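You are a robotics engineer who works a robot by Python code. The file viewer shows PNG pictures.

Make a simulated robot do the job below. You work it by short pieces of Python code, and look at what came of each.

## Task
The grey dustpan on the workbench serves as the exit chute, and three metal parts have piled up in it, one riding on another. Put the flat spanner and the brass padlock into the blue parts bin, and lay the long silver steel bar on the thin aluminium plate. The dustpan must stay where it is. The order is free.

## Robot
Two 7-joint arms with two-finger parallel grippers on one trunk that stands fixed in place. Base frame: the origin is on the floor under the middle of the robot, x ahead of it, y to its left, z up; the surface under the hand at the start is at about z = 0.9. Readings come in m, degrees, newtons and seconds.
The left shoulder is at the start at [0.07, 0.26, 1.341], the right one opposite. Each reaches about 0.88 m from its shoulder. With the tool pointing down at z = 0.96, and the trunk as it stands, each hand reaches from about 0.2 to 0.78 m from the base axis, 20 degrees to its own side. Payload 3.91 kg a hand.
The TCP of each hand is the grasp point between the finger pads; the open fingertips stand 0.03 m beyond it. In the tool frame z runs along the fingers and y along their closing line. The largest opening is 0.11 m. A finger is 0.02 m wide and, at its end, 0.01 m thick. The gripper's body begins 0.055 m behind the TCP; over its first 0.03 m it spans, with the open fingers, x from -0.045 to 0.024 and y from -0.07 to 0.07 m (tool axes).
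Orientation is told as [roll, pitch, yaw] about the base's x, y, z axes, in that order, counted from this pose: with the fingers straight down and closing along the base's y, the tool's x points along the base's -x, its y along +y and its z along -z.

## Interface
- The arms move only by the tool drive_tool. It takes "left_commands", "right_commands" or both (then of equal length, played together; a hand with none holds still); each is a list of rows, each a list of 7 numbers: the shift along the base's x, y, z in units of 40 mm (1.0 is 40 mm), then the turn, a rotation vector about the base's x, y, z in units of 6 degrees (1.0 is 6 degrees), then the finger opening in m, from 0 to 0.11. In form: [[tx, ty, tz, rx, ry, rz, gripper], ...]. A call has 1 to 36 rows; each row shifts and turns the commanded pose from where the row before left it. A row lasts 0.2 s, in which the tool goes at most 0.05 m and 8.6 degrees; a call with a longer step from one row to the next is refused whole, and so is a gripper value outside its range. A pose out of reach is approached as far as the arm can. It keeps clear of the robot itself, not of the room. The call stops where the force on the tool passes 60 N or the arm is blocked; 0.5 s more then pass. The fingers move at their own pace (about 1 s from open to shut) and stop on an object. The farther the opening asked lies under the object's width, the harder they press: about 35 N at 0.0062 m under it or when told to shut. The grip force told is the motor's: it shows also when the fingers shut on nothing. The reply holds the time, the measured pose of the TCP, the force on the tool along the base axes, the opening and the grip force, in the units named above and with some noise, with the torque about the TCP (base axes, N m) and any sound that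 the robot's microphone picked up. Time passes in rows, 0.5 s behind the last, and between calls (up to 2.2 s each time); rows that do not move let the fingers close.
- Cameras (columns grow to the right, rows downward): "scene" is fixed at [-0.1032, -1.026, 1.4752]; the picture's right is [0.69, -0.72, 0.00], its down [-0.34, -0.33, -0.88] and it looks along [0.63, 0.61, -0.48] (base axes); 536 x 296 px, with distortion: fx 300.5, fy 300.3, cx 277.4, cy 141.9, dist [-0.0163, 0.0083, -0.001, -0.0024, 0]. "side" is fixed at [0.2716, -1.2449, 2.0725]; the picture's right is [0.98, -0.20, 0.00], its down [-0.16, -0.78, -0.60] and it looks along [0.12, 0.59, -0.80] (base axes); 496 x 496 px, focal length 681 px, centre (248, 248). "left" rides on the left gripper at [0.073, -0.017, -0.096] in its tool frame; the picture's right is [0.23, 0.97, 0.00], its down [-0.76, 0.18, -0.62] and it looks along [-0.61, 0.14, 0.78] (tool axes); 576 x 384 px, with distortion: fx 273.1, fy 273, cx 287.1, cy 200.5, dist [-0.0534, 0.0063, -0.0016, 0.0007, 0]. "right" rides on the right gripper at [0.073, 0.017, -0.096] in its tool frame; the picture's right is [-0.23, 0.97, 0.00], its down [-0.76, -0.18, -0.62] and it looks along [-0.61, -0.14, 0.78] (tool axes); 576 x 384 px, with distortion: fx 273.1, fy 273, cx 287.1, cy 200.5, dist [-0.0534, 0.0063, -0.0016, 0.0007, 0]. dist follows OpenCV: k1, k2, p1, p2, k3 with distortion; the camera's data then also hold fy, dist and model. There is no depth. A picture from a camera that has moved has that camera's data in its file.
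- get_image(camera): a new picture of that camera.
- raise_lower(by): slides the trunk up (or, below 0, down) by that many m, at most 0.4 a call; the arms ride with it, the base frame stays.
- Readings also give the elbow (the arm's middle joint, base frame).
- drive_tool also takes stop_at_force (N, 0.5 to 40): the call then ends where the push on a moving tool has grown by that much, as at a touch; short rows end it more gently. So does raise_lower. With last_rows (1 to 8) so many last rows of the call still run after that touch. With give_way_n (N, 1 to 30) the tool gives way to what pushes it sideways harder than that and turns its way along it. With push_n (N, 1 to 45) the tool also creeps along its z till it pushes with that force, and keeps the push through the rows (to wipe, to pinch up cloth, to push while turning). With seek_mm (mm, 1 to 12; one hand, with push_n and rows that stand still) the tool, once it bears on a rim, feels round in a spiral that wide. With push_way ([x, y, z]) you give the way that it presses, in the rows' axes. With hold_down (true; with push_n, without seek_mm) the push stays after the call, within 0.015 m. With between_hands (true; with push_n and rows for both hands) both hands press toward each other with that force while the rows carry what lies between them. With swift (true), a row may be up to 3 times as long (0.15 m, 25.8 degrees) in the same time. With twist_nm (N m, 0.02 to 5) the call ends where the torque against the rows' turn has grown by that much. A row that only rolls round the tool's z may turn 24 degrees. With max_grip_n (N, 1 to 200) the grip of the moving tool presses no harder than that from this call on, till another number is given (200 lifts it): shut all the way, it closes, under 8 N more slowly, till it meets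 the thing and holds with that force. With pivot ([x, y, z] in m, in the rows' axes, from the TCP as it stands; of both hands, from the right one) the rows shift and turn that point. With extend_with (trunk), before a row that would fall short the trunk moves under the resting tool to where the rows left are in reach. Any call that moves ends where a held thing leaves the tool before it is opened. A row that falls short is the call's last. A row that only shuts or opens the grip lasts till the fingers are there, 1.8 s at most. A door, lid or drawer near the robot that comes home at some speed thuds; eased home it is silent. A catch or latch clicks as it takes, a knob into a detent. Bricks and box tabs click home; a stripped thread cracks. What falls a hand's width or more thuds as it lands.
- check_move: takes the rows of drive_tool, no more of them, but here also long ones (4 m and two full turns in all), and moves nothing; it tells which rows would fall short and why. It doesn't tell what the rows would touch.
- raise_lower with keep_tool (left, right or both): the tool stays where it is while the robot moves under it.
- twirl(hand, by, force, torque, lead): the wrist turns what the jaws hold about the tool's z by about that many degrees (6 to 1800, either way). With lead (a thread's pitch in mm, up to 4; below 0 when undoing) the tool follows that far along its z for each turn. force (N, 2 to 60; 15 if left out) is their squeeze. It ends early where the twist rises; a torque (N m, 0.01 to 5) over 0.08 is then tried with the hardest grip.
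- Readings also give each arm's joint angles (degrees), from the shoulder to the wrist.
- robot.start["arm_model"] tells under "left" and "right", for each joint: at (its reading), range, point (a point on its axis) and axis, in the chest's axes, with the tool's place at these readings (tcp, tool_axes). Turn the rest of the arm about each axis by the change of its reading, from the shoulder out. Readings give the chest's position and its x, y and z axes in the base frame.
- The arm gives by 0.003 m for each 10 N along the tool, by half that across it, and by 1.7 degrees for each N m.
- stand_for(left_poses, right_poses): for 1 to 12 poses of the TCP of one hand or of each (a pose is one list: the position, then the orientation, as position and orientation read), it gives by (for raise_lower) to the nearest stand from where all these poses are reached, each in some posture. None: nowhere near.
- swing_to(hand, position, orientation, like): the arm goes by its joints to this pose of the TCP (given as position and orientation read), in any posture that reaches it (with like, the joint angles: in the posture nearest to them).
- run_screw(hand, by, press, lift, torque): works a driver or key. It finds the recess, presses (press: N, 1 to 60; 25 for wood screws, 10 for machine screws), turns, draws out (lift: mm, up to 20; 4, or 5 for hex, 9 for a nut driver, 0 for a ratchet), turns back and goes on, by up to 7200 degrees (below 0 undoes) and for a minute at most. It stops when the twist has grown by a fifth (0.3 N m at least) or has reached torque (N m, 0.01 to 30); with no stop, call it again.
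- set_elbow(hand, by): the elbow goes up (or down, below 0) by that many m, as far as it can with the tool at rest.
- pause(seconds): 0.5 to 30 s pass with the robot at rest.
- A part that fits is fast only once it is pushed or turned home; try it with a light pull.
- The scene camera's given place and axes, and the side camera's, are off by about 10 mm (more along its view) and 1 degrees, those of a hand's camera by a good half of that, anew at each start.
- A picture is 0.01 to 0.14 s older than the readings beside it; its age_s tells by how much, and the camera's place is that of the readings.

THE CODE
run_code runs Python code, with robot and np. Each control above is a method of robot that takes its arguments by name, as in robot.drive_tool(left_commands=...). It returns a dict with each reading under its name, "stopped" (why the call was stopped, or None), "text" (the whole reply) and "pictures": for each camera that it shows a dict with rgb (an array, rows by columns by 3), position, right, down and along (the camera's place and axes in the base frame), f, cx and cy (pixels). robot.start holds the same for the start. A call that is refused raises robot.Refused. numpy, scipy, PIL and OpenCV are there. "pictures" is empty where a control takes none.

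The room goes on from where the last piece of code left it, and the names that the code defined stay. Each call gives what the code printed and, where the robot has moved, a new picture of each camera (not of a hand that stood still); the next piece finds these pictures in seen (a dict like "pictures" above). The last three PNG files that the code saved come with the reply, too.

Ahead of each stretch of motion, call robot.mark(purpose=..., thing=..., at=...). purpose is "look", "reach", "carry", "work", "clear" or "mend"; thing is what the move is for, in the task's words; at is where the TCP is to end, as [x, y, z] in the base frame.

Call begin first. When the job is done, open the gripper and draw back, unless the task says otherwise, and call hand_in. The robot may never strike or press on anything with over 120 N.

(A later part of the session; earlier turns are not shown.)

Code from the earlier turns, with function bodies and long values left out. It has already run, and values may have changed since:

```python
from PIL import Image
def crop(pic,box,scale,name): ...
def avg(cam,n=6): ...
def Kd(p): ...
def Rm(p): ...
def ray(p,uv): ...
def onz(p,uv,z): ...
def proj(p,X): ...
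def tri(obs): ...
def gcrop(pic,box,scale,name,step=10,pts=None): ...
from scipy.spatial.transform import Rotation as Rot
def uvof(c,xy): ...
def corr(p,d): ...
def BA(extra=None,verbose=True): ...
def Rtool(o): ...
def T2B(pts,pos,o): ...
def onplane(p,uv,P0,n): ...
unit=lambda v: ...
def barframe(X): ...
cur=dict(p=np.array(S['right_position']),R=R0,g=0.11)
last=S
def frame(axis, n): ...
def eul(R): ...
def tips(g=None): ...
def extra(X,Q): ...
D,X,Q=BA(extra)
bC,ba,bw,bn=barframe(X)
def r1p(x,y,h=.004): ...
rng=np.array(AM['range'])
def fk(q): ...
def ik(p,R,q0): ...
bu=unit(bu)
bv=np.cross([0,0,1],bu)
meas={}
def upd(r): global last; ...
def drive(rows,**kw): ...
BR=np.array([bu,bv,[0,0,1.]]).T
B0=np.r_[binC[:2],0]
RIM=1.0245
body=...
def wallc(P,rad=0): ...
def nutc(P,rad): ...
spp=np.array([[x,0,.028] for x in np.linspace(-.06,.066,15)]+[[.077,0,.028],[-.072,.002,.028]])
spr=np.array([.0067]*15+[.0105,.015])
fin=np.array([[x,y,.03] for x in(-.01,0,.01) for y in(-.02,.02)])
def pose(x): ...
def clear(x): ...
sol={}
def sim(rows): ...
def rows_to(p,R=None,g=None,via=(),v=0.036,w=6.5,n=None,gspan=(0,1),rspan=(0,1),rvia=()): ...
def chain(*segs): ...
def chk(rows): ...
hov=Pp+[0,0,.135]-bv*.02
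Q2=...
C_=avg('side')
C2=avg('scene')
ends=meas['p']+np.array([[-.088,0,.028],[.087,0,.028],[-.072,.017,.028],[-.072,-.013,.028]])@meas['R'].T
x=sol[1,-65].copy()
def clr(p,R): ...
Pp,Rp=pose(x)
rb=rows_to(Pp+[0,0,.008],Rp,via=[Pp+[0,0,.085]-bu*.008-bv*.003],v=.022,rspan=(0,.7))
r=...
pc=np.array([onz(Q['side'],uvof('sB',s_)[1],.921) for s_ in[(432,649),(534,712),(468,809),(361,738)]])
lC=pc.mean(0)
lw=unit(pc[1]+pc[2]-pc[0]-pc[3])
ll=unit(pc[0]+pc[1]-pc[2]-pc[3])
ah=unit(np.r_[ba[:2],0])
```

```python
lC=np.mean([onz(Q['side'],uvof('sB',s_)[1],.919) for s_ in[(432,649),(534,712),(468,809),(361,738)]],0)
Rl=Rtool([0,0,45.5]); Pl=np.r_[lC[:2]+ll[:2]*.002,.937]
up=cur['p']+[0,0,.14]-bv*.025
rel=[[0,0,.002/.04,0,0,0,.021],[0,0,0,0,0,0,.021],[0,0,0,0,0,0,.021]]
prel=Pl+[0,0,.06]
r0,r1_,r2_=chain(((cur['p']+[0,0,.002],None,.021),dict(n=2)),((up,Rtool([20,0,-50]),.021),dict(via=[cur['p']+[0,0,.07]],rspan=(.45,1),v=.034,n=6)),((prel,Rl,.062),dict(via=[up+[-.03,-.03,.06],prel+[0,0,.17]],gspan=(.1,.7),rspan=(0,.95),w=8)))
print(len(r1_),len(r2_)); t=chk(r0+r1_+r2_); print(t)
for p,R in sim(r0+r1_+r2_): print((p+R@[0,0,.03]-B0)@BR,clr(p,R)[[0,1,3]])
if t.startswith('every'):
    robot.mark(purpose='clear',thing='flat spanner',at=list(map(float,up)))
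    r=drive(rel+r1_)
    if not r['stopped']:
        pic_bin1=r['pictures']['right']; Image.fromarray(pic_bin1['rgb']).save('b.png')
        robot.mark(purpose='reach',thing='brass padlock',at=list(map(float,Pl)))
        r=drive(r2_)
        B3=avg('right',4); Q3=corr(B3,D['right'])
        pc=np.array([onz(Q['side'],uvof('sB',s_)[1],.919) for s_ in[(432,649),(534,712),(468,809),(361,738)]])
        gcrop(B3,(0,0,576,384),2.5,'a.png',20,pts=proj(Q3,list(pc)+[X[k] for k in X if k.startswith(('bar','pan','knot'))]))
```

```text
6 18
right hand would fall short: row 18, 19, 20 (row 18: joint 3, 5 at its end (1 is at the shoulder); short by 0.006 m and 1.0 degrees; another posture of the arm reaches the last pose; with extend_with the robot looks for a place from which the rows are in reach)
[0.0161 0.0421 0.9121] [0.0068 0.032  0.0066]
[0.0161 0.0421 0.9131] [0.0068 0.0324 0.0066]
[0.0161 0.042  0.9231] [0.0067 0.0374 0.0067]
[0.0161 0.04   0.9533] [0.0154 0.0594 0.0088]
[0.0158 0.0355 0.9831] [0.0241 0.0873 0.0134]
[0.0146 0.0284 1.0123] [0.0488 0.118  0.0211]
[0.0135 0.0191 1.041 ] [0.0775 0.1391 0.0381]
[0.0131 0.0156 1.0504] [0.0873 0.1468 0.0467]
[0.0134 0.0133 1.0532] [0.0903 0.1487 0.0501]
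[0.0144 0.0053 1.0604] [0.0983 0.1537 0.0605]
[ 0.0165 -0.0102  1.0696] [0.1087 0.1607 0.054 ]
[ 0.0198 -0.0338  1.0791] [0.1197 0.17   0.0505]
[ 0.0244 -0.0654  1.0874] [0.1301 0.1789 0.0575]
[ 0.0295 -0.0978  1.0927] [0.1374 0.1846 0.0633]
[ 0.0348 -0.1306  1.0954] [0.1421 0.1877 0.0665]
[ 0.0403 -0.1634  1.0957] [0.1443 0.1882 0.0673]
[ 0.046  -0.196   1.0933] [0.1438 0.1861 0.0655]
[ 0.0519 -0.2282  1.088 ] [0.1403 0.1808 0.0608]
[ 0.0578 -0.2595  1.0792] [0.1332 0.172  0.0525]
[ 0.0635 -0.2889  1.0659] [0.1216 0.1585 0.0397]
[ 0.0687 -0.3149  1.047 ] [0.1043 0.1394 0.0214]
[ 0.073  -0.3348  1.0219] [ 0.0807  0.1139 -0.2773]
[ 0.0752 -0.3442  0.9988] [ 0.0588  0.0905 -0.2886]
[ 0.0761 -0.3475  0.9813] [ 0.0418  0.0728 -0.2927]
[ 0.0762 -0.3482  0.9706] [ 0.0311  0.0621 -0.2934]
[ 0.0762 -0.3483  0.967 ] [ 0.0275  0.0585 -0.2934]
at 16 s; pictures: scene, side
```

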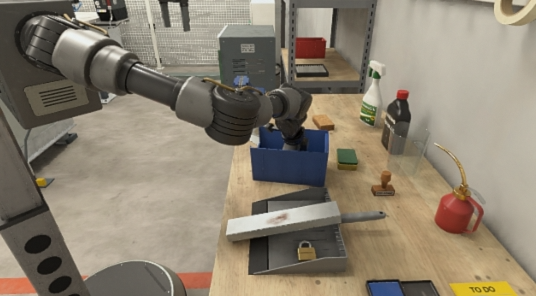

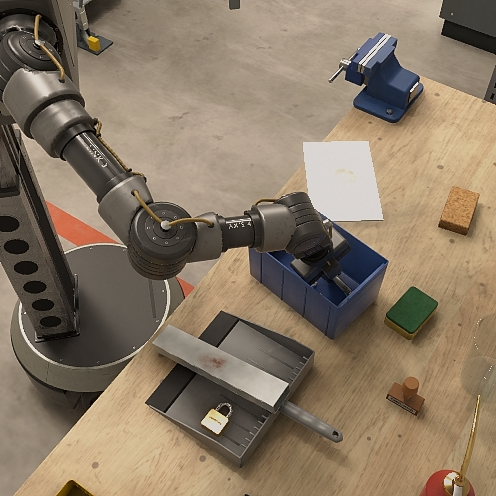

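```python
r0,r1_,r2_,r3_=chain(((cur['p']+[0,0,.002],None,.021),dict(n=2)),((up,Rtool([22,-4,-52]),.021),dict(via=[cur['p']+[0,0,.07]],rspan=(.45,1),v=.034,n=6)),((prel,Rl,.062),dict(via=[up+[-.03,-.03,.035],prel+[0,0,.13]],gspan=(.1,.7),rspan=(0,.97),w=8,rvia=[[5,-24,0]])),((Pl,),dict(n=3)))
print(len(r1_),len(r2_)); t=chk(r0+r1_+r2_+r3_); print(t)
q=last['right_joint angles']
for p,R in sim(r0+r1_+r2_+r3_): q=ik(p,R,q); print((p+R@[0,0,.03]-B0)@BR,q.round(0))
```

```text
6 21
every row is in reach
[0.0161 0.0421 0.9121] [ 54.  59. -62.  78. -58. -10. 163.]
[0.0161 0.0421 0.9131] [ 54.  59. -62.  78. -58. -10. 163.]
[0.0161 0.042  0.9231] [ 55.  60. -62.  79. -60. -10. 164.]
[0.0161 0.04   0.9533] [ 57.  62. -61.  82. -64. -10. 166.]
[0.016  0.0355 0.9831] [ 60.  63. -60.  84. -68.  -9. 167.]
[0.0157 0.0288 1.0125] [ 64.  64. -60.  86. -72.  -8. 164.]
[0.0155 0.02   1.0414] [ 67.  66. -60.  88. -77.  -6. 160.]
[0.0154 0.0167 1.0509] [ 68.  66. -59.  88. -78.  -5. 159.]
[0.0157 0.0147 1.0523] [ 68.  66. -59.  88. -78.  -5. 158.]
[0.0169 0.0081 1.0559] [ 69.  67. -60.  88. -79.  -5. 156.]
[ 0.019  -0.0036  1.0602] [ 70.  68. -60.  89. -80.  -4. 152.]
[ 0.0219 -0.0205  1.0646] [ 70.  70. -60.  90. -81.  -3. 147.]
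[ 0.0258 -0.0426  1.0685] [ 70.  73. -60.  90. -82.  -2. 140.]
[ 0.0303 -0.0684  1.0715] [ 70.  75. -61.  91. -82.  -1. 132.]
[ 0.0347 -0.0944  1.0732] [ 70.  78. -61.  91. -83.   1. 123.]
[ 0.0391 -0.1203  1.0738] [ 70.  81. -61.  91. -83.   2. 114.]
[ 0.0433 -0.1463  1.0732] [ 69.  84. -62.  90. -82.   4. 105.]
[ 0.0475 -0.1722  1.0714] [ 69.  86. -63.  89. -83.   5.  95.]
[ 0.0516 -0.1982  1.0684] [ 68.  88. -63.  87. -83.   7.  85.]
[ 0.0557 -0.2241  1.0638] [ 68.  89. -64.  84. -83.   8.  76.]
[ 0.0597 -0.2498  1.0575] [ 67.  90. -65.  81. -84.   8.  66.]
[ 0.0637 -0.275   1.0489] [ 66.  91. -66.  78. -84.   8.  56.]
[ 0.0676 -0.2991  1.0374] [ 64.  91. -67.  75. -84.   8.  46.]
[ 0.0712 -0.321   1.0219] [ 62.  91. -69.  73. -82.   8.  38.]
[ 0.0739 -0.3363  1.0047] [ 61.  91. -71.  72. -79.   7.  32.]
[ 0.0754 -0.3444  0.989 ] [ 59.  91. -73.  72. -77.   6.  28.]
[ 0.0761 -0.3477  0.9769] [ 58.  90. -74.  72. -75.   5.  27.]
[ 0.0762 -0.3483  0.9695] [ 57.  90. -75.  71. -73.   6.  27.]
[ 0.0762 -0.3483  0.967 ] [ 57.  90. -75.  71. -73.   6.  27.]
[ 0.0762 -0.3483  0.9499] [ 55.  89. -76.  71. -69.   6.  27.]
[ 0.0762 -0.3483  0.9241] [ 52.  87. -79.  69. -65.   8.  28.]
[ 0.0762 -0.3483  0.907 ] [ 51.  86. -80.  67. -62.   8.  28.]
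at 16 s; pictures: scene, side
```

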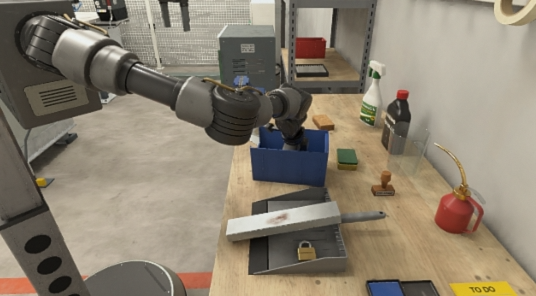

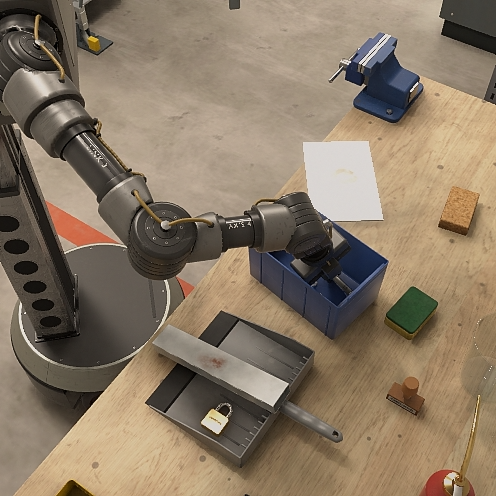

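```python
robot.mark(purpose='clear',thing='flat spanner',at=list(map(float,up)))
r=drive(rel+r1_)
if not r['stopped']:
    pic_bin1=avg('right',2); Image.fromarray(pic_bin1['rgb']).resize((1152,768),Image.BICUBIC).save('b.png')
    robot.mark(purpose='reach',thing='brass padlock',at=list(map(float,Pl)))
    r=drive(r2_)
    B3=avg('right',4); Q3=corr(B3,D['right'])
    pc=np.array([onz(Q['side'],uvof('sB',s_)[1],.919) for s_ in[(432,649),(534,712),(468,809),(361,738)]])
    gcrop(B3,(0,0,576,384),2.5,'a.png',20,pts=proj(Q3,list(pc)+[X[k] for k in X if k.startswith(('bar','pan','knot'))]))
```

```text
{'clock': 17.9, 'position': [0.5528, -0.4974, 1.0793], 'orientation': [21.8, -4.1, -52.0], 'contact_force': [0.9, 0.0, 0.3], 'moment': [0.02, 0.03, 0.01], 'width': 0.021, 'finger_force': 0.0, 'joint angles': [69.4, 66.6, -61.3, 88.4, -77.4, -4.9, 159.0], 'elbow': [0.2391, -0.5948, 1.2922]} chest z 1.3398
right joints allow a turn about the tool's z of: [10.0, -330.0]
meas-cmd [-0.0016  0.0003  0.0007] [-0.2016  0.0956 -0.0141]
{'clock': 22.5, 'position': [0.2964, -0.7491, 0.9951], 'orientation': [-0.1, 0.0, 45.7], 'contact_force': [-0.2, -0.2, 0.6], 'moment': [0.02, 0.04, 0.01], 'width': 0.0623, 'finger_force': 0.0, 'joint angles': [65.6, 89.9, -84.4, 71.3, -72.0, 5.9, 26.6], 'elbow': [0.0975, -0.6385, 1.3322]} chest z 1.3399
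right joints allow a turn about the tool's z of: [140.0, -190.0]
meas-cmd [-0.0016 -0.     -0.0019] [-0.07   -0.0714  0.2   ]
at 23 s; pictures: scene, right, side, b.png, a.png
```

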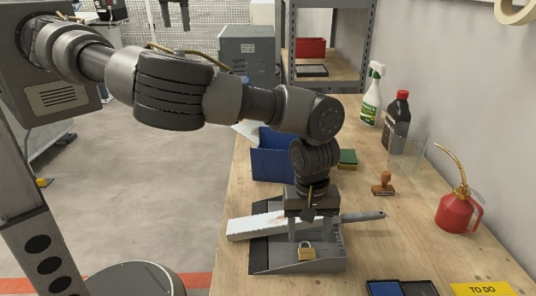

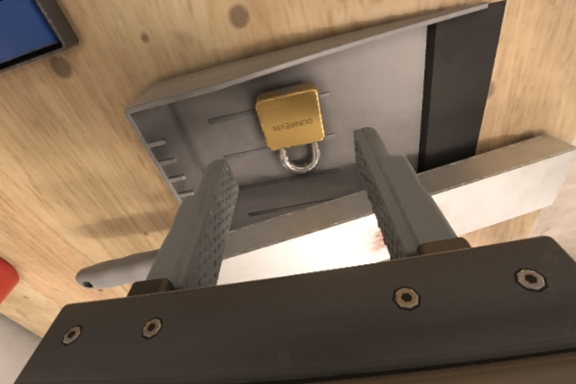

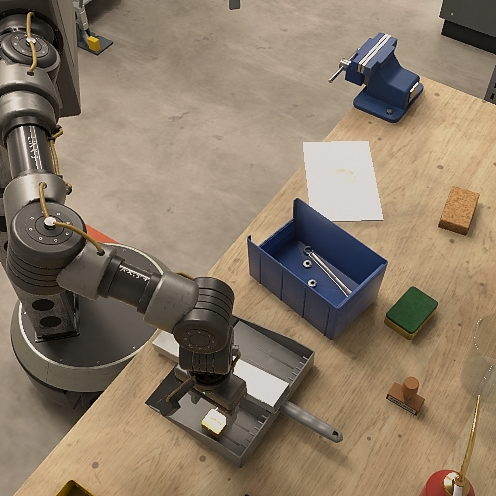

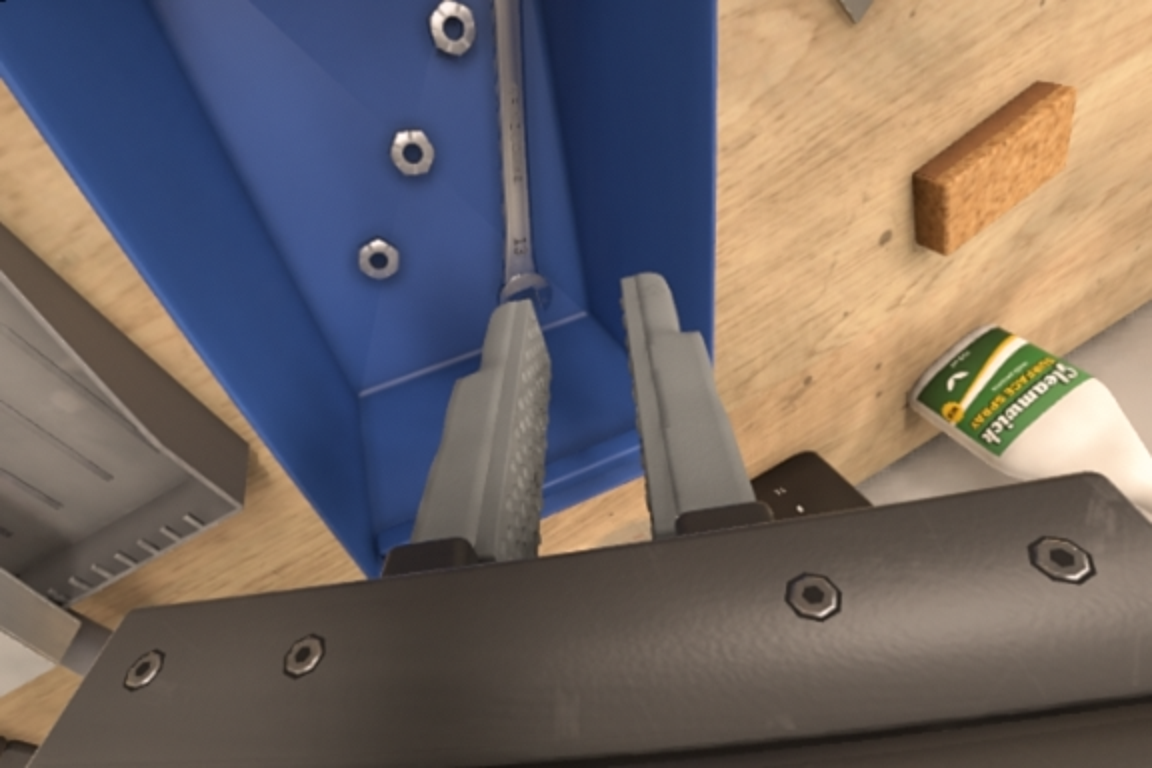

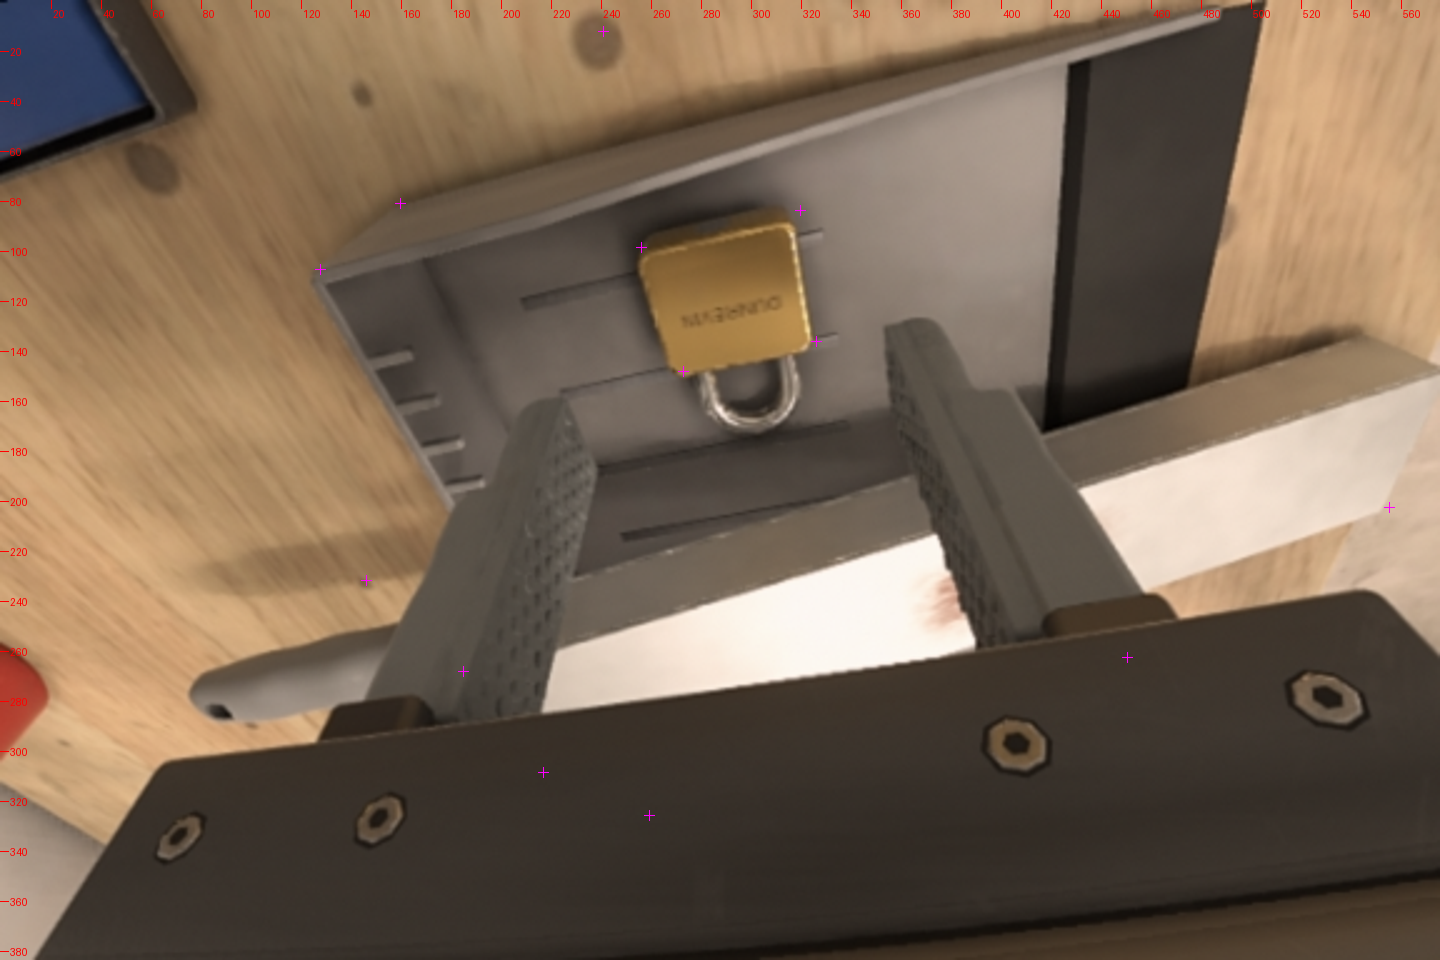

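```python
pc=np.array([onz(Q3,(x/2.5-.5,y/2.5-.5),.9185) for x,y in[(815,348),(676,379),(637,256),(795,220)]]); print(pc,pc.mean(0))
ll=unit(pc[0]+pc[1]-pc[2]-pc[3]); yl=np.degrees(np.arctan2(ll[1],ll[0])); print(yl,np.linalg.norm(np.diff(np.r_[pc,pc[:1]],axis=0),axis=1))
print('rib',tri([(Q3,(522/2.5-.5,305/2.5-.5)),(Q['side'],uvof('sB',(598,873))[1]),(Q['right'],uvof('rB',(283,180))[1])]))
Pl=np.r_[pc.mean(0)[:2]+ll[:2]*.001,.9395]; Rl=Rtool([0,0,yl])
assert np.linalg.norm(Pl[:2]-lC[:2])<.008 and abs(yl-45)<5
robot.mark(purpose='reach',thing='brass padlock',at=list(map(float,Pl)))
r=drive(rows_to(Pl,Rl,v=.018))
if not r['stopped'] and np.linalg.norm(r['right_contact_force'])<3:
    r=drive([[0,0,0,0,0,0,0.0]]*2,max_grip_n=30)
```

```text
[[ 0.2974 -0.7245  0.9185]
 [ 0.3255 -0.7514  0.9185]
 [ 0.3009 -0.7767  0.9185]
 [ 0.2731 -0.7487  0.9185]] [ 0.2992 -0.7503  0.9185]
45.408208905331534 [0.0389 0.0353 0.0394 0.0343]
rib (array([ 0.3339, -0.7968,  0.9047]), [0.0012, 0.0012, 0.0005])
{'clock': 24.0, 'position': [0.2979, -0.7502, 0.9399], 'orientation': [-0.1, 0.0, 45.7], 'contact_force': [0.2, -0.4, -0.5], 'moment': [0.03, 0.03, -0.04], 'width': 0.0623, 'finger_force': 0.1, 'joint angles': [58.6, 86.0, -88.6, 67.6, -61.2, 9.0, 28.2], 'elbow': [0.1207, -0.6342, 1.3094]} chest z 1.3399
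right joints allow a turn about the tool's z of: [140.0, -200.0]
meas-cmd [-0.002  -0.0006  0.0004] [-0.07   -0.0714  0.2918]
{'clock': 25.4, 'position': [0.2974, -0.7505, 0.9404], 'orientation': [-0.1, 0.0, 45.7], 'contact_force': [-0.1, -0.7, 1.6], 'mean force': [0.19, -0.14, 0.39], 'moment': [0.02, 0.01, 0.0], 'width': 0.0397, 'finger_force': 27.8, 'joint angles': [58.6, 86.0, -88.5, 67.5, -61.3, 9.1, 28.1], 'elbow': [0.1207, -0.6342, 1.3094]} chest z 1.3399
right joints allow a turn about the tool's z of: [140.0, -200.0]
meas-cmd [-0.0025 -0.0009  0.0009] [-0.07   -0.0714  0.2918]
at 25 s; pictures: scene, right, side
```

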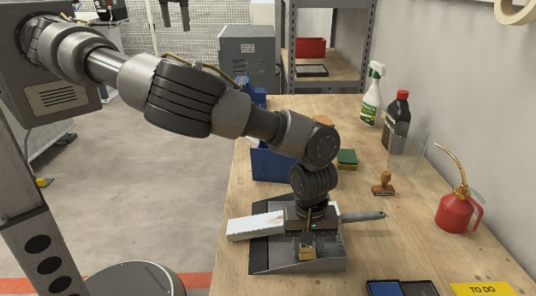

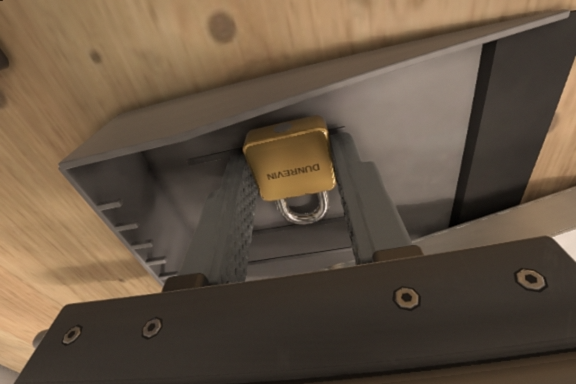

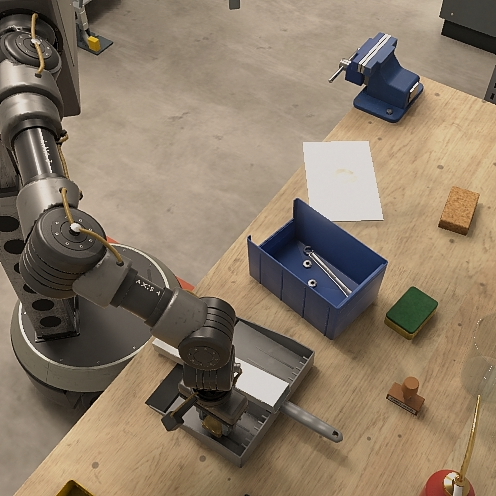

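```python
cur['p']=cur['p']+[-.0018,-.0003,0]; cur['R']=meas['R'].copy()
Pq=B0+BR@[-.048,-.032,.9405]; Rq=Rtool([0,0,34.5]); print(Pq)
p0=cur['p']
for lean in (0,-12,-20):
    rc=rows_to(Pq+[0,0,.007],Rq,0.0,via=[p0+[0,0,.13],p0+[0,0,.22],Pq+[0,0,.21],Pq+[0,0,.22],Pq+[0,0,.11]],rvia=[[0,0,45],[0,lean*2,40],[0,0,35]],rspan=(.05,.85),v=.032)
    t=chk(rc); print(lean,len(rc),t)
    if t.startswith('every'): break
for p,R in sim(rc): print((p+R@[0,0,.036]-B0)@BR,eul(R),clr(p,R)[0].round(3))
```

```text
[ 0.4884 -0.4676  0.9405]
0 26 right hand would fall short: row 24, 25 (row 24: joint 1, 2 at its end (1 is at the shoulder); short by 0.005 m and 0.0 degrees; another posture of the arm reaches the last pose; with extend_with the robot looks for a place from which the rows are in reach)
-12 26 right hand would fall short: row 24, 25 (row 24: joint 1, 2 at its end (1 is at the shoulder); short by 0.005 m and 0.0 degrees; another posture of the arm reaches the last pose; with extend_with the robot looks for a place from which the rows are in reach)
-20 26 right hand would fall short: row 24, 25 (row 24: joint 1, 2 at its end (1 is at the shoulder); short by 0.005 m and 0.0 degrees; another posture of the arm reaches the last pose; with extend_with the robot looks for a place from which the rows are in reach)
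[ 0.077  -0.3487  0.9059] [-0.1  0.  45.7] -0.314
[ 0.077  -0.3487  0.9129] [-0.1  0.  45.7] -0.314
[ 0.077  -0.3485  0.9247] [-0.1  0.  45.7] -0.314
[ 0.0767 -0.3479  0.9412] [-0.0937 -0.0613 45.6478] 0.008
[ 0.0758 -0.3454  0.9622] [-0.0779 -0.7761 45.4398] 0.028
[ 0.0734 -0.3387  0.9874] [-0.0614 -2.4734 45.0657] 0.053
[ 0.0682 -0.3247  1.015 ] [-0.0455 -5.167  44.4747] 0.079
[ 0.0607 -0.3045  1.0385] [-0.0329 -8.1038 43.7483] 0.101
[ 0.0515 -0.28    1.0571] [ -0.0231 -10.8471  42.9138] 0.117
[ 0.0415 -0.2534  1.0715] [ -0.0157 -13.0571  41.9985] 0.13
[ 0.031  -0.2258  1.0822] [ -0.0102 -14.4903  41.0299] 0.14
[ 0.0202 -0.1979  1.0898] [ -0.0063 -14.9997  40.0355] 0.147
[ 0.0093 -0.1701  1.0946] [ -0.0037 -14.5349  39.043 ] 0.152
[-0.0017 -0.1425  1.0965] [ -0.0019 -13.1419  38.0799] 0.155
[-0.0127 -0.1154  1.095 ] [ -0.0009 -10.9631  37.1742] 0.155
[-0.0236 -0.0891  1.0891] [-0.0004 -8.2376 36.3535] 0.151
[-0.0337 -0.065   1.0765] [-0.0001 -5.3009 35.646 ] 0.14
[-0.0415 -0.0469  1.0547] [-0.     -2.5851 35.0795] 0.12
[-0.0457 -0.0374  1.0265] [-0.     -0.6185 34.6822] 0.093
[-0.0474 -0.0336  0.9962] [ 0.   0.  34.5] 0.064
[-0.0479 -0.0324  0.9704] [ 0.   0.  34.5] 0.039
[-0.048  -0.0321  0.9492] [ 0.   0.  34.5] 0.02
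[-0.048  -0.032   0.9327] [ 0.   0.  34.5] 0.012
[-0.048  -0.032   0.9209] [ 0.   0.  34.5] 0.012
[-0.048  -0.032   0.9139] [ 0.   0.  34.5] 0.012
[-0.048  -0.032   0.9115] [ 0.   0.  34.5] 0.012
at 25 s; pictures: scene, side
```

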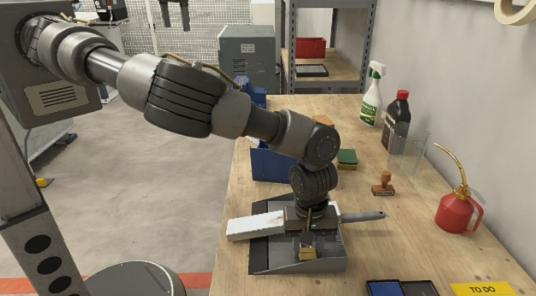

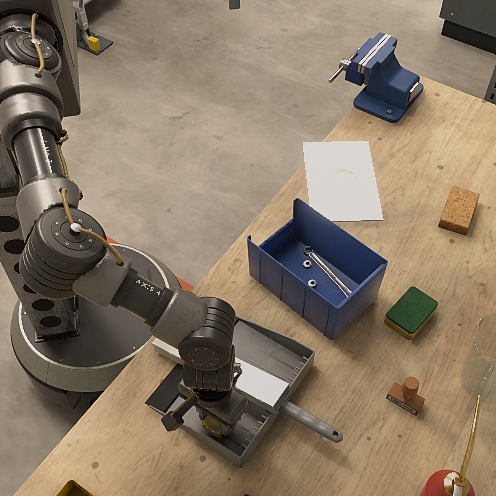

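```python
def jac(q):
    a0,b0,_=fk(q); J=[]
    for d in np.eye(7):
        a,b,_=fk(q+.01*d); J.append(np.r_[a-a0,Rot.from_matrix(b@b0.T).as_rotvec()]/.01)
    return np.array(J).T
def manifold(p,R,q0,N=24):
    out=[]
    for sgn in(1,-1):
        q=np.array(q0,float); prev=None; o=[]
        for i in range(N):
            nv=np.linalg.svd(jac(q))[2][-1]
            nv=nv*np.sign(nv[2])*sgn if prev is None else nv*np.sign(nv@prev); prev=nv; q=q+nv*8
            for _ in range(3):
                a,b,pts=fk(q); q=q+np.linalg.pinv(jac(q))@np.r_[p-a,Rot.from_matrix(R@b.T).as_rotvec()]
            if i%2: o.append((q.copy(),pts[3]))
        out=o[::-1]+out if sgn<0 else o
    for q,e in out: print(q.round(0),e.round(2),'ok' if np.all((q>rng[:,0])&(q<rng[:,1])) else '')
qn=last['right_joint angles']
print('here'); manifold(cur['p'],cur['R'],qn)
print('over bin'); ph=Pq+[0,0,.15]; manifold(ph,Rq,ik(ph,Rq,qn))
print('in bin'); manifold(Pq,Rq,ik(Pq,Rq,qn))
```

```text
here
[ 114.   58. -211.   77.   10.   26.   76.] [ 0.25 -0.59  1.39] 
[ 119.   62. -205.   77.   -1.   26.   69.] [ 0.23 -0.6   1.39] 
[ 123.   67. -199.   76.  -12.   25.   61.] [ 0.2  -0.61  1.39] 
[ 125.   71. -192.   76.  -24.   24.   54.] [ 0.18 -0.62  1.38] 
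[ 126.   76. -184.   74.  -34.   22.   47.] [ 0.16 -0.63  1.37] 
[ 124.   80. -173.   73.  -43.   19.   41.] [ 0.15 -0.63  1.35] 
[ 118.   82. -161.   71.  -49.   16.   37.] [ 0.14 -0.63  1.34] 
[ 109.   84. -149.   70.  -53.   14.   34.] [ 0.13 -0.64  1.33] 
[ 100.   85. -137.   70.  -55.   13.   33.] [ 0.13 -0.64  1.33] ok
[  90.   86. -124.   69.  -57.   12.   31.] [ 0.12 -0.64  1.32] ok
[  79.   86. -112.   69.  -59.   11.   30.] [ 0.12 -0.64  1.32] ok
[  69.   86. -100.   68.  -60.   10.   29.] [ 0.12 -0.64  1.31] ok
[ 48.  86. -77.  67. -63.   8.  27.] [ 0.12 -0.64  1.31] ok
[ 38.  86. -64.  67. -64.   7.  26.] [ 0.12 -0.64  1.3 ] ok
[ 28.  85. -52.  66. -66.   5.  25.] [ 0.11 -0.64  1.3 ] ok
[ 18.  84. -40.  66. -68.   4.  23.] [ 0.11 -0.63  1.29] ok
[ 10.  82. -27.  64. -71.   1.  21.] [ 0.11 -0.63  1.28] ok
[  4.  80. -15.  62. -76.  -4.  18.] [ 0.11 -0.63  1.27] ok
[  2.  76.  -4.  60. -81. -11.  14.] [ 0.1  -0.63  1.25] ok
[  2.  72.   6.  57. -87. -20.  10.] [ 0.11 -0.62  1.22] 
[  4.  67.  16.  54. -92. -30.   6.] [ 0.11 -0.61  1.2 ] 
[  7.  63.  24.  50. -97. -40.   3.] [ 0.12 -0.6   1.19] 
[  11.   60.   33.   47. -101.  -51.    0.] [ 0.13 -0.6   1.17] 
[  15.   57.   41.   43. -105.  -63.   -2.] [ 0.14 -0.59  1.16] 
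over bin
[ 131.   17. -201.  105.    6.   23.  121.] [ 0.36 -0.38  1.55] 
[ 133.   23. -193.  105.   -6.   23.  117.] [ 0.34 -0.42  1.55] 
[ 134.   29. -185.  105.  -17.   23.  113.] [ 0.33 -0.45  1.54] 
[ 133.   36. -176.  104.  -29.   22.  109.] [ 0.32 -0.48  1.53] 
[ 132.   41. -167.  104.  -40.   20.  106.] [ 0.3  -0.51  1.51] 
[ 129.   47. -157.  103.  -50.   18.  102.] [ 0.29 -0.53  1.49] 
[ 125.   52. -147.  102.  -59.   15.   99.] [ 0.29 -0.55  1.46] ok
[ 120.   55. -135.  101.  -67.   13.   97.] [ 0.28 -0.56  1.44] ok
[ 113.   58. -124.  100.  -75.   10.   95.] [ 0.28 -0.57  1.41] ok
[ 106.   60. -112.   99.  -81.    7.   93.] [ 0.28 -0.57  1.39] ok
[ 98.  61. -99.  97. -87.   4.  92.] [ 0.28 -0.58  1.37] 
[ 91.  61. -87.  96. -93.   1.  91.] [ 0.28 -0.58  1.34] 
[  76.   59.  -63.   94. -105.   -6.   90.] [ 0.29 -0.57  1.3 ] 
[  69.   56.  -51.   92. -112.  -11.   90.] [ 0.29 -0.56  1.28] 
[  64.   53.  -39.   91. -119.  -15.   90.] [ 0.3  -0.55  1.25] 
[  60.   49.  -28.   89. -128.  -20.   92.] [ 0.31 -0.53  1.23] 
[  57.   44.  -18.   86. -137.  -26.   94.] [ 0.32 -0.51  1.21] 
[  56.   38.   -9.   84. -146.  -31.   98.] [ 0.34 -0.49  1.2 ] 
[  56.   33.   -1.   82. -157.  -35.  104.] [ 0.35 -0.47  1.19] 
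[  57.   28.    6.   81. -168.  -38.  111.] [ 0.36 -0.44  1.18] 
[  58.   23.   13.   80. -179.  -39.  118.] [ 0.38 -0.42  1.18] 
[  59.   19.   20.   80. -190.  -39.  126.] [ 0.39 -0.39  1.18] 
[  61.   14.   27.   82. -201.  -36.  133.] [ 0.4  -0.36  1.19] 
[  63.    9.   34.   84. -212.  -32.  139.] [ 0.41 -0.34  1.19] 
in bin
[ 105.   12. -209.   95.   25.   10.  131.] [ 0.43 -0.35  1.41] 
[ 108.   17. -200.   95.   14.   12.  126.] [ 0.42 -0.38  1.42] 
[ 109.   23. -191.   95.    3.   12.  121.] [ 0.41 -0.41  1.43] 
[ 110.   29. -183.   95.   -7.   12.  116.] [ 0.39 -0.45  1.42] 
[ 110.   35. -173.   95.  -18.   11.  110.] [ 0.37 -0.47  1.42] 
[ 108.   41. -164.   94.  -28.   10.  106.] [ 0.36 -0.5   1.4 ] 
[ 105.   46. -153.   93.  -37.    8.  101.] [ 0.34 -0.52  1.39] 
[ 101.   50. -143.   93.  -46.    5.   97.] [ 0.33 -0.54  1.37] ok
[  96.   53. -131.   91.  -54.    3.   93.] [ 0.32 -0.55  1.34] ok
[  89.   56. -119.   90.  -60.   -0.   90.] [ 0.31 -0.56  1.32] ok
[  83.   57. -107.   89.  -67.   -4.   87.] [ 0.3  -0.56  1.3 ] ok
[ 75.  58. -95.  88. -73.  -7.  85.] [ 0.29 -0.56  1.28] ok
[ 61.  57. -70.  85. -84. -15.  80.] [ 0.28 -0.56  1.24] ok
[ 55.  55. -58.  84. -90. -19.  79.] [ 0.27 -0.56  1.22] 
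[ 49.  52. -46.  82. -96. -25.  77.] [ 0.27 -0.55  1.19] 
[  44.   49.  -34.   80. -102.  -31.   76.] [ 0.27 -0.53  1.17] 
[  41.   45.  -23.   77. -110.  -38.   75.] [ 0.27 -0.52  1.15] 
[  39.   40.  -13.   74. -118.  -45.   76.] [ 0.28 -0.5   1.13] 
[  39.   35.   -4.   71. -126.  -53.   78.] [ 0.29 -0.48  1.12] 
[  40.   31.    4.   67. -136.  -60.   82.] [ 0.3  -0.46  1.11] 
[  42.   27.    9.   63. -146.  -66.   88.] [ 0.32 -0.44  1.11] 
[  44.   24.   13.   59. -157.  -71.   97.] [ 0.33 -0.42  1.11] 
[  46.   22.   16.   56. -168.  -74.  107.] [ 0.34 -0.41  1.12] 
[  47.   20.   18.   55. -179.  -75.  118.] [ 0.35 -0.4   1.12]
at 25 s; pictures: none, as the robot has not moved
```

```python
ph=Pq+[0,0,.10]
rc=rows_to(ph,Rq,0.0,via=[p0+[0,0,.12],p0+[0,0,.19],Pq+[0,0,.19]-bv*.05,Pq+[0,0,.2]],rvia=[[0,-10,45],[0,-22,40],[0,-12,35]],rspan=(.05,1),v=.032)
t=chk(rc); print(len(rc),t)
zs=np.array([(p+R@[0,0,.037]-B0)@BR for p,R in sim(rc)]); print(zs)
m=(zs[:,1]>-.12)&(zs[:,1]<-.05); print(zs[m,2].min())
if t.startswith('every') and zs[m,2].min()>1.045:
    robot.mark(purpose='carry',thing='brass padlock',at=list(map(float,Pq)))
    r=drive(rc)
    B4=avg('right',4); Q4=corr(B4,D['right'])
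    foot=Pq+np.array([[x,y,.036] for x in(.017,-.018,-.042) for y in(-.02,.02)])@Rq.T
    gcrop(B4,(0,0,576,384),2.5,'a.png',20,pts=proj(Q4,list(foot)+[X[k] for k in X if k.startswith(('nut','bin'))]))
    print(chk(rows_to(Pq,Rq,v=.022)))
```

```text
21 every row is in reach
[[ 0.077  -0.3487  0.9055]
 [ 0.077  -0.3486  0.9145]
 [ 0.0769 -0.3483  0.9295]
 [ 0.0761 -0.3459  0.9504]
 [ 0.0737 -0.3399  0.977 ]
 [ 0.068  -0.3264  1.0057]
 [ 0.0592 -0.3059  1.0292]
 [ 0.0486 -0.2808  1.0469]
 [ 0.037  -0.2536  1.0599]
 [ 0.0253 -0.2254  1.0693]
 [ 0.0135 -0.1968  1.076 ]
 [ 0.0018 -0.1681  1.0804]
 [-0.0097 -0.1394  1.0825]
 [-0.0209 -0.1109  1.082 ]
 [-0.0314 -0.0828  1.0781]
 [-0.0408 -0.0562  1.0679]
 [-0.0462 -0.0386  1.0499]
 [-0.0477 -0.0325  1.0304]
 [-0.048  -0.0316  1.0155]
 [-0.048  -0.0318  1.0065]
 [-0.048  -0.032   1.0035]]
1.0678822817671436
{'clock': 32.1, 'position': [0.4918, -0.4683, 1.0406], 'orientation': [-0.1, -0.3, 34.5], 'contact_force': [0.3, -0.6, -1.9], 'moment': [0.0, 0.02, -0.01], 'width': 0.0397, 'finger_force': 27.7, 'joint angles': [98.4, 59.5, -110.2, 96.1, -76.3, 2.7, 91.6], 'elbow': [0.2862, -0.5725, 1.3577]} chest z 1.3391
right joints allow a turn about the tool's z of: [70.0, -280.0]
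meas-cmd [ 0.0034 -0.0007  0.0001] [ 0.0875 -0.3039 -0.0003]
every row is in reach
at 32 s; pictures: scene, right, side, a.png
```

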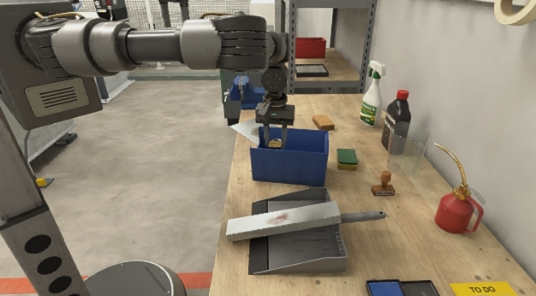

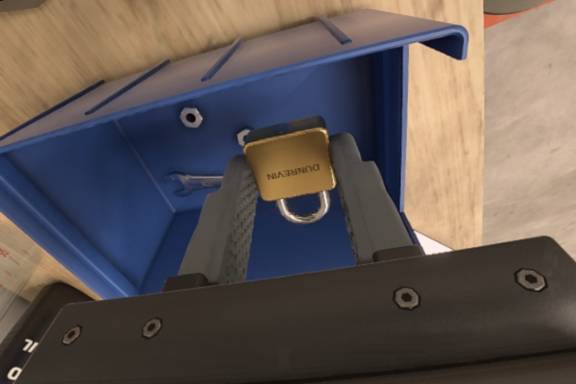

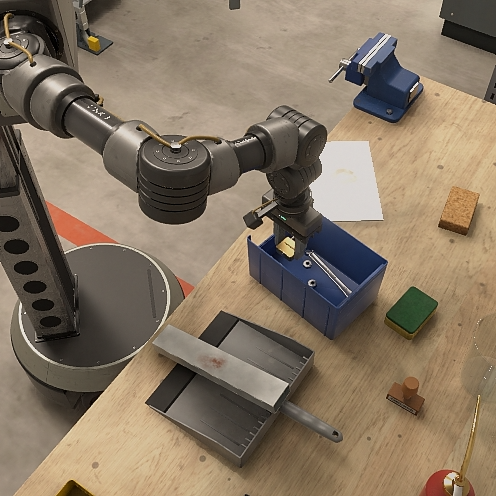

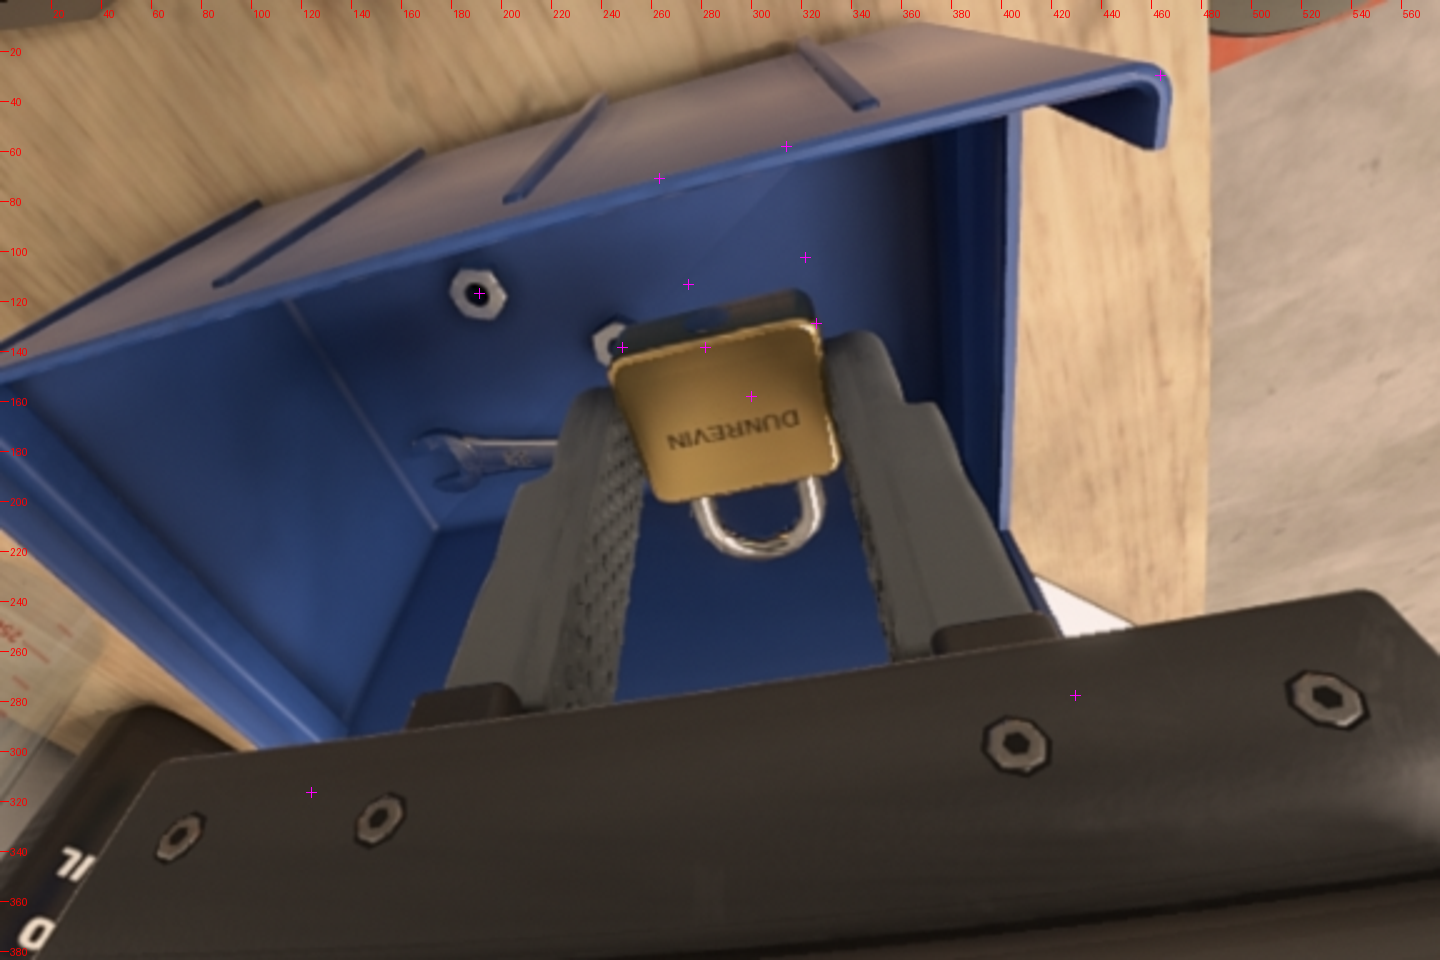

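```python
cur['p']=cur['p']+[.002,0,0]
r=drive(rows_to(Pq+[0,0,.006],Rq,v=.022))
if not r['stopped'] and r['right_contact_force'][2]<1:
    r=drive([[0,0,-.0012/.04,0,0,0,0]]*10,stop_at_force=2.0)
print((meas['p']-B0)@BR)
```

```text
{'clock': 33.7, 'position': [0.4873, -0.4671, 0.9473], 'orientation': [0.0, -0.1, 34.5], 'contact_force': [0.7, -0.1, -1.8], 'moment': [0.0, 0.01, 0.0], 'width': 0.0397, 'finger_force': 27.4, 'joint angles': [89.7, 56.8, -116.4, 91.6, -63.2, -0.9, 90.0], 'elbow': [0.2967, -0.5624, 1.3223]} chest z 1.3353
right joints allow a turn about the tool's z of: [80.0, -270.0]
meas-cmd [-0.0011  0.0005  0.0008] [ 0.0566 -0.0824  0.    ]
{'clock': 35.6, 'position': [0.4885, -0.4676, 0.9408], 'orientation': [0.0, -0.1, 34.5], 'contact_force': [-0.2, 0.0, -1.7], 'moment': [-0.02, -0.02, -0.02], 'width': 0.0397, 'finger_force': 27.1, 'joint angles': [88.7, 56.5, -116.4, 90.7, -62.5, -1.0, 89.5], 'elbow': [0.3015, -0.5591, 1.3133]} chest z 1.3353
right joints allow a turn about the tool's z of: [80.0, -270.0]
stopped in row 7 (right hand): the force on the tool changed by as much as was asked; the commanded pose now lies on the row's line, as far along as the tool got
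meas-cmd [0. 0. 0.] [0. 0. 0.]
[-0.048  -0.0319  0.9408]
at 36 s; pictures: scene, right, side
```

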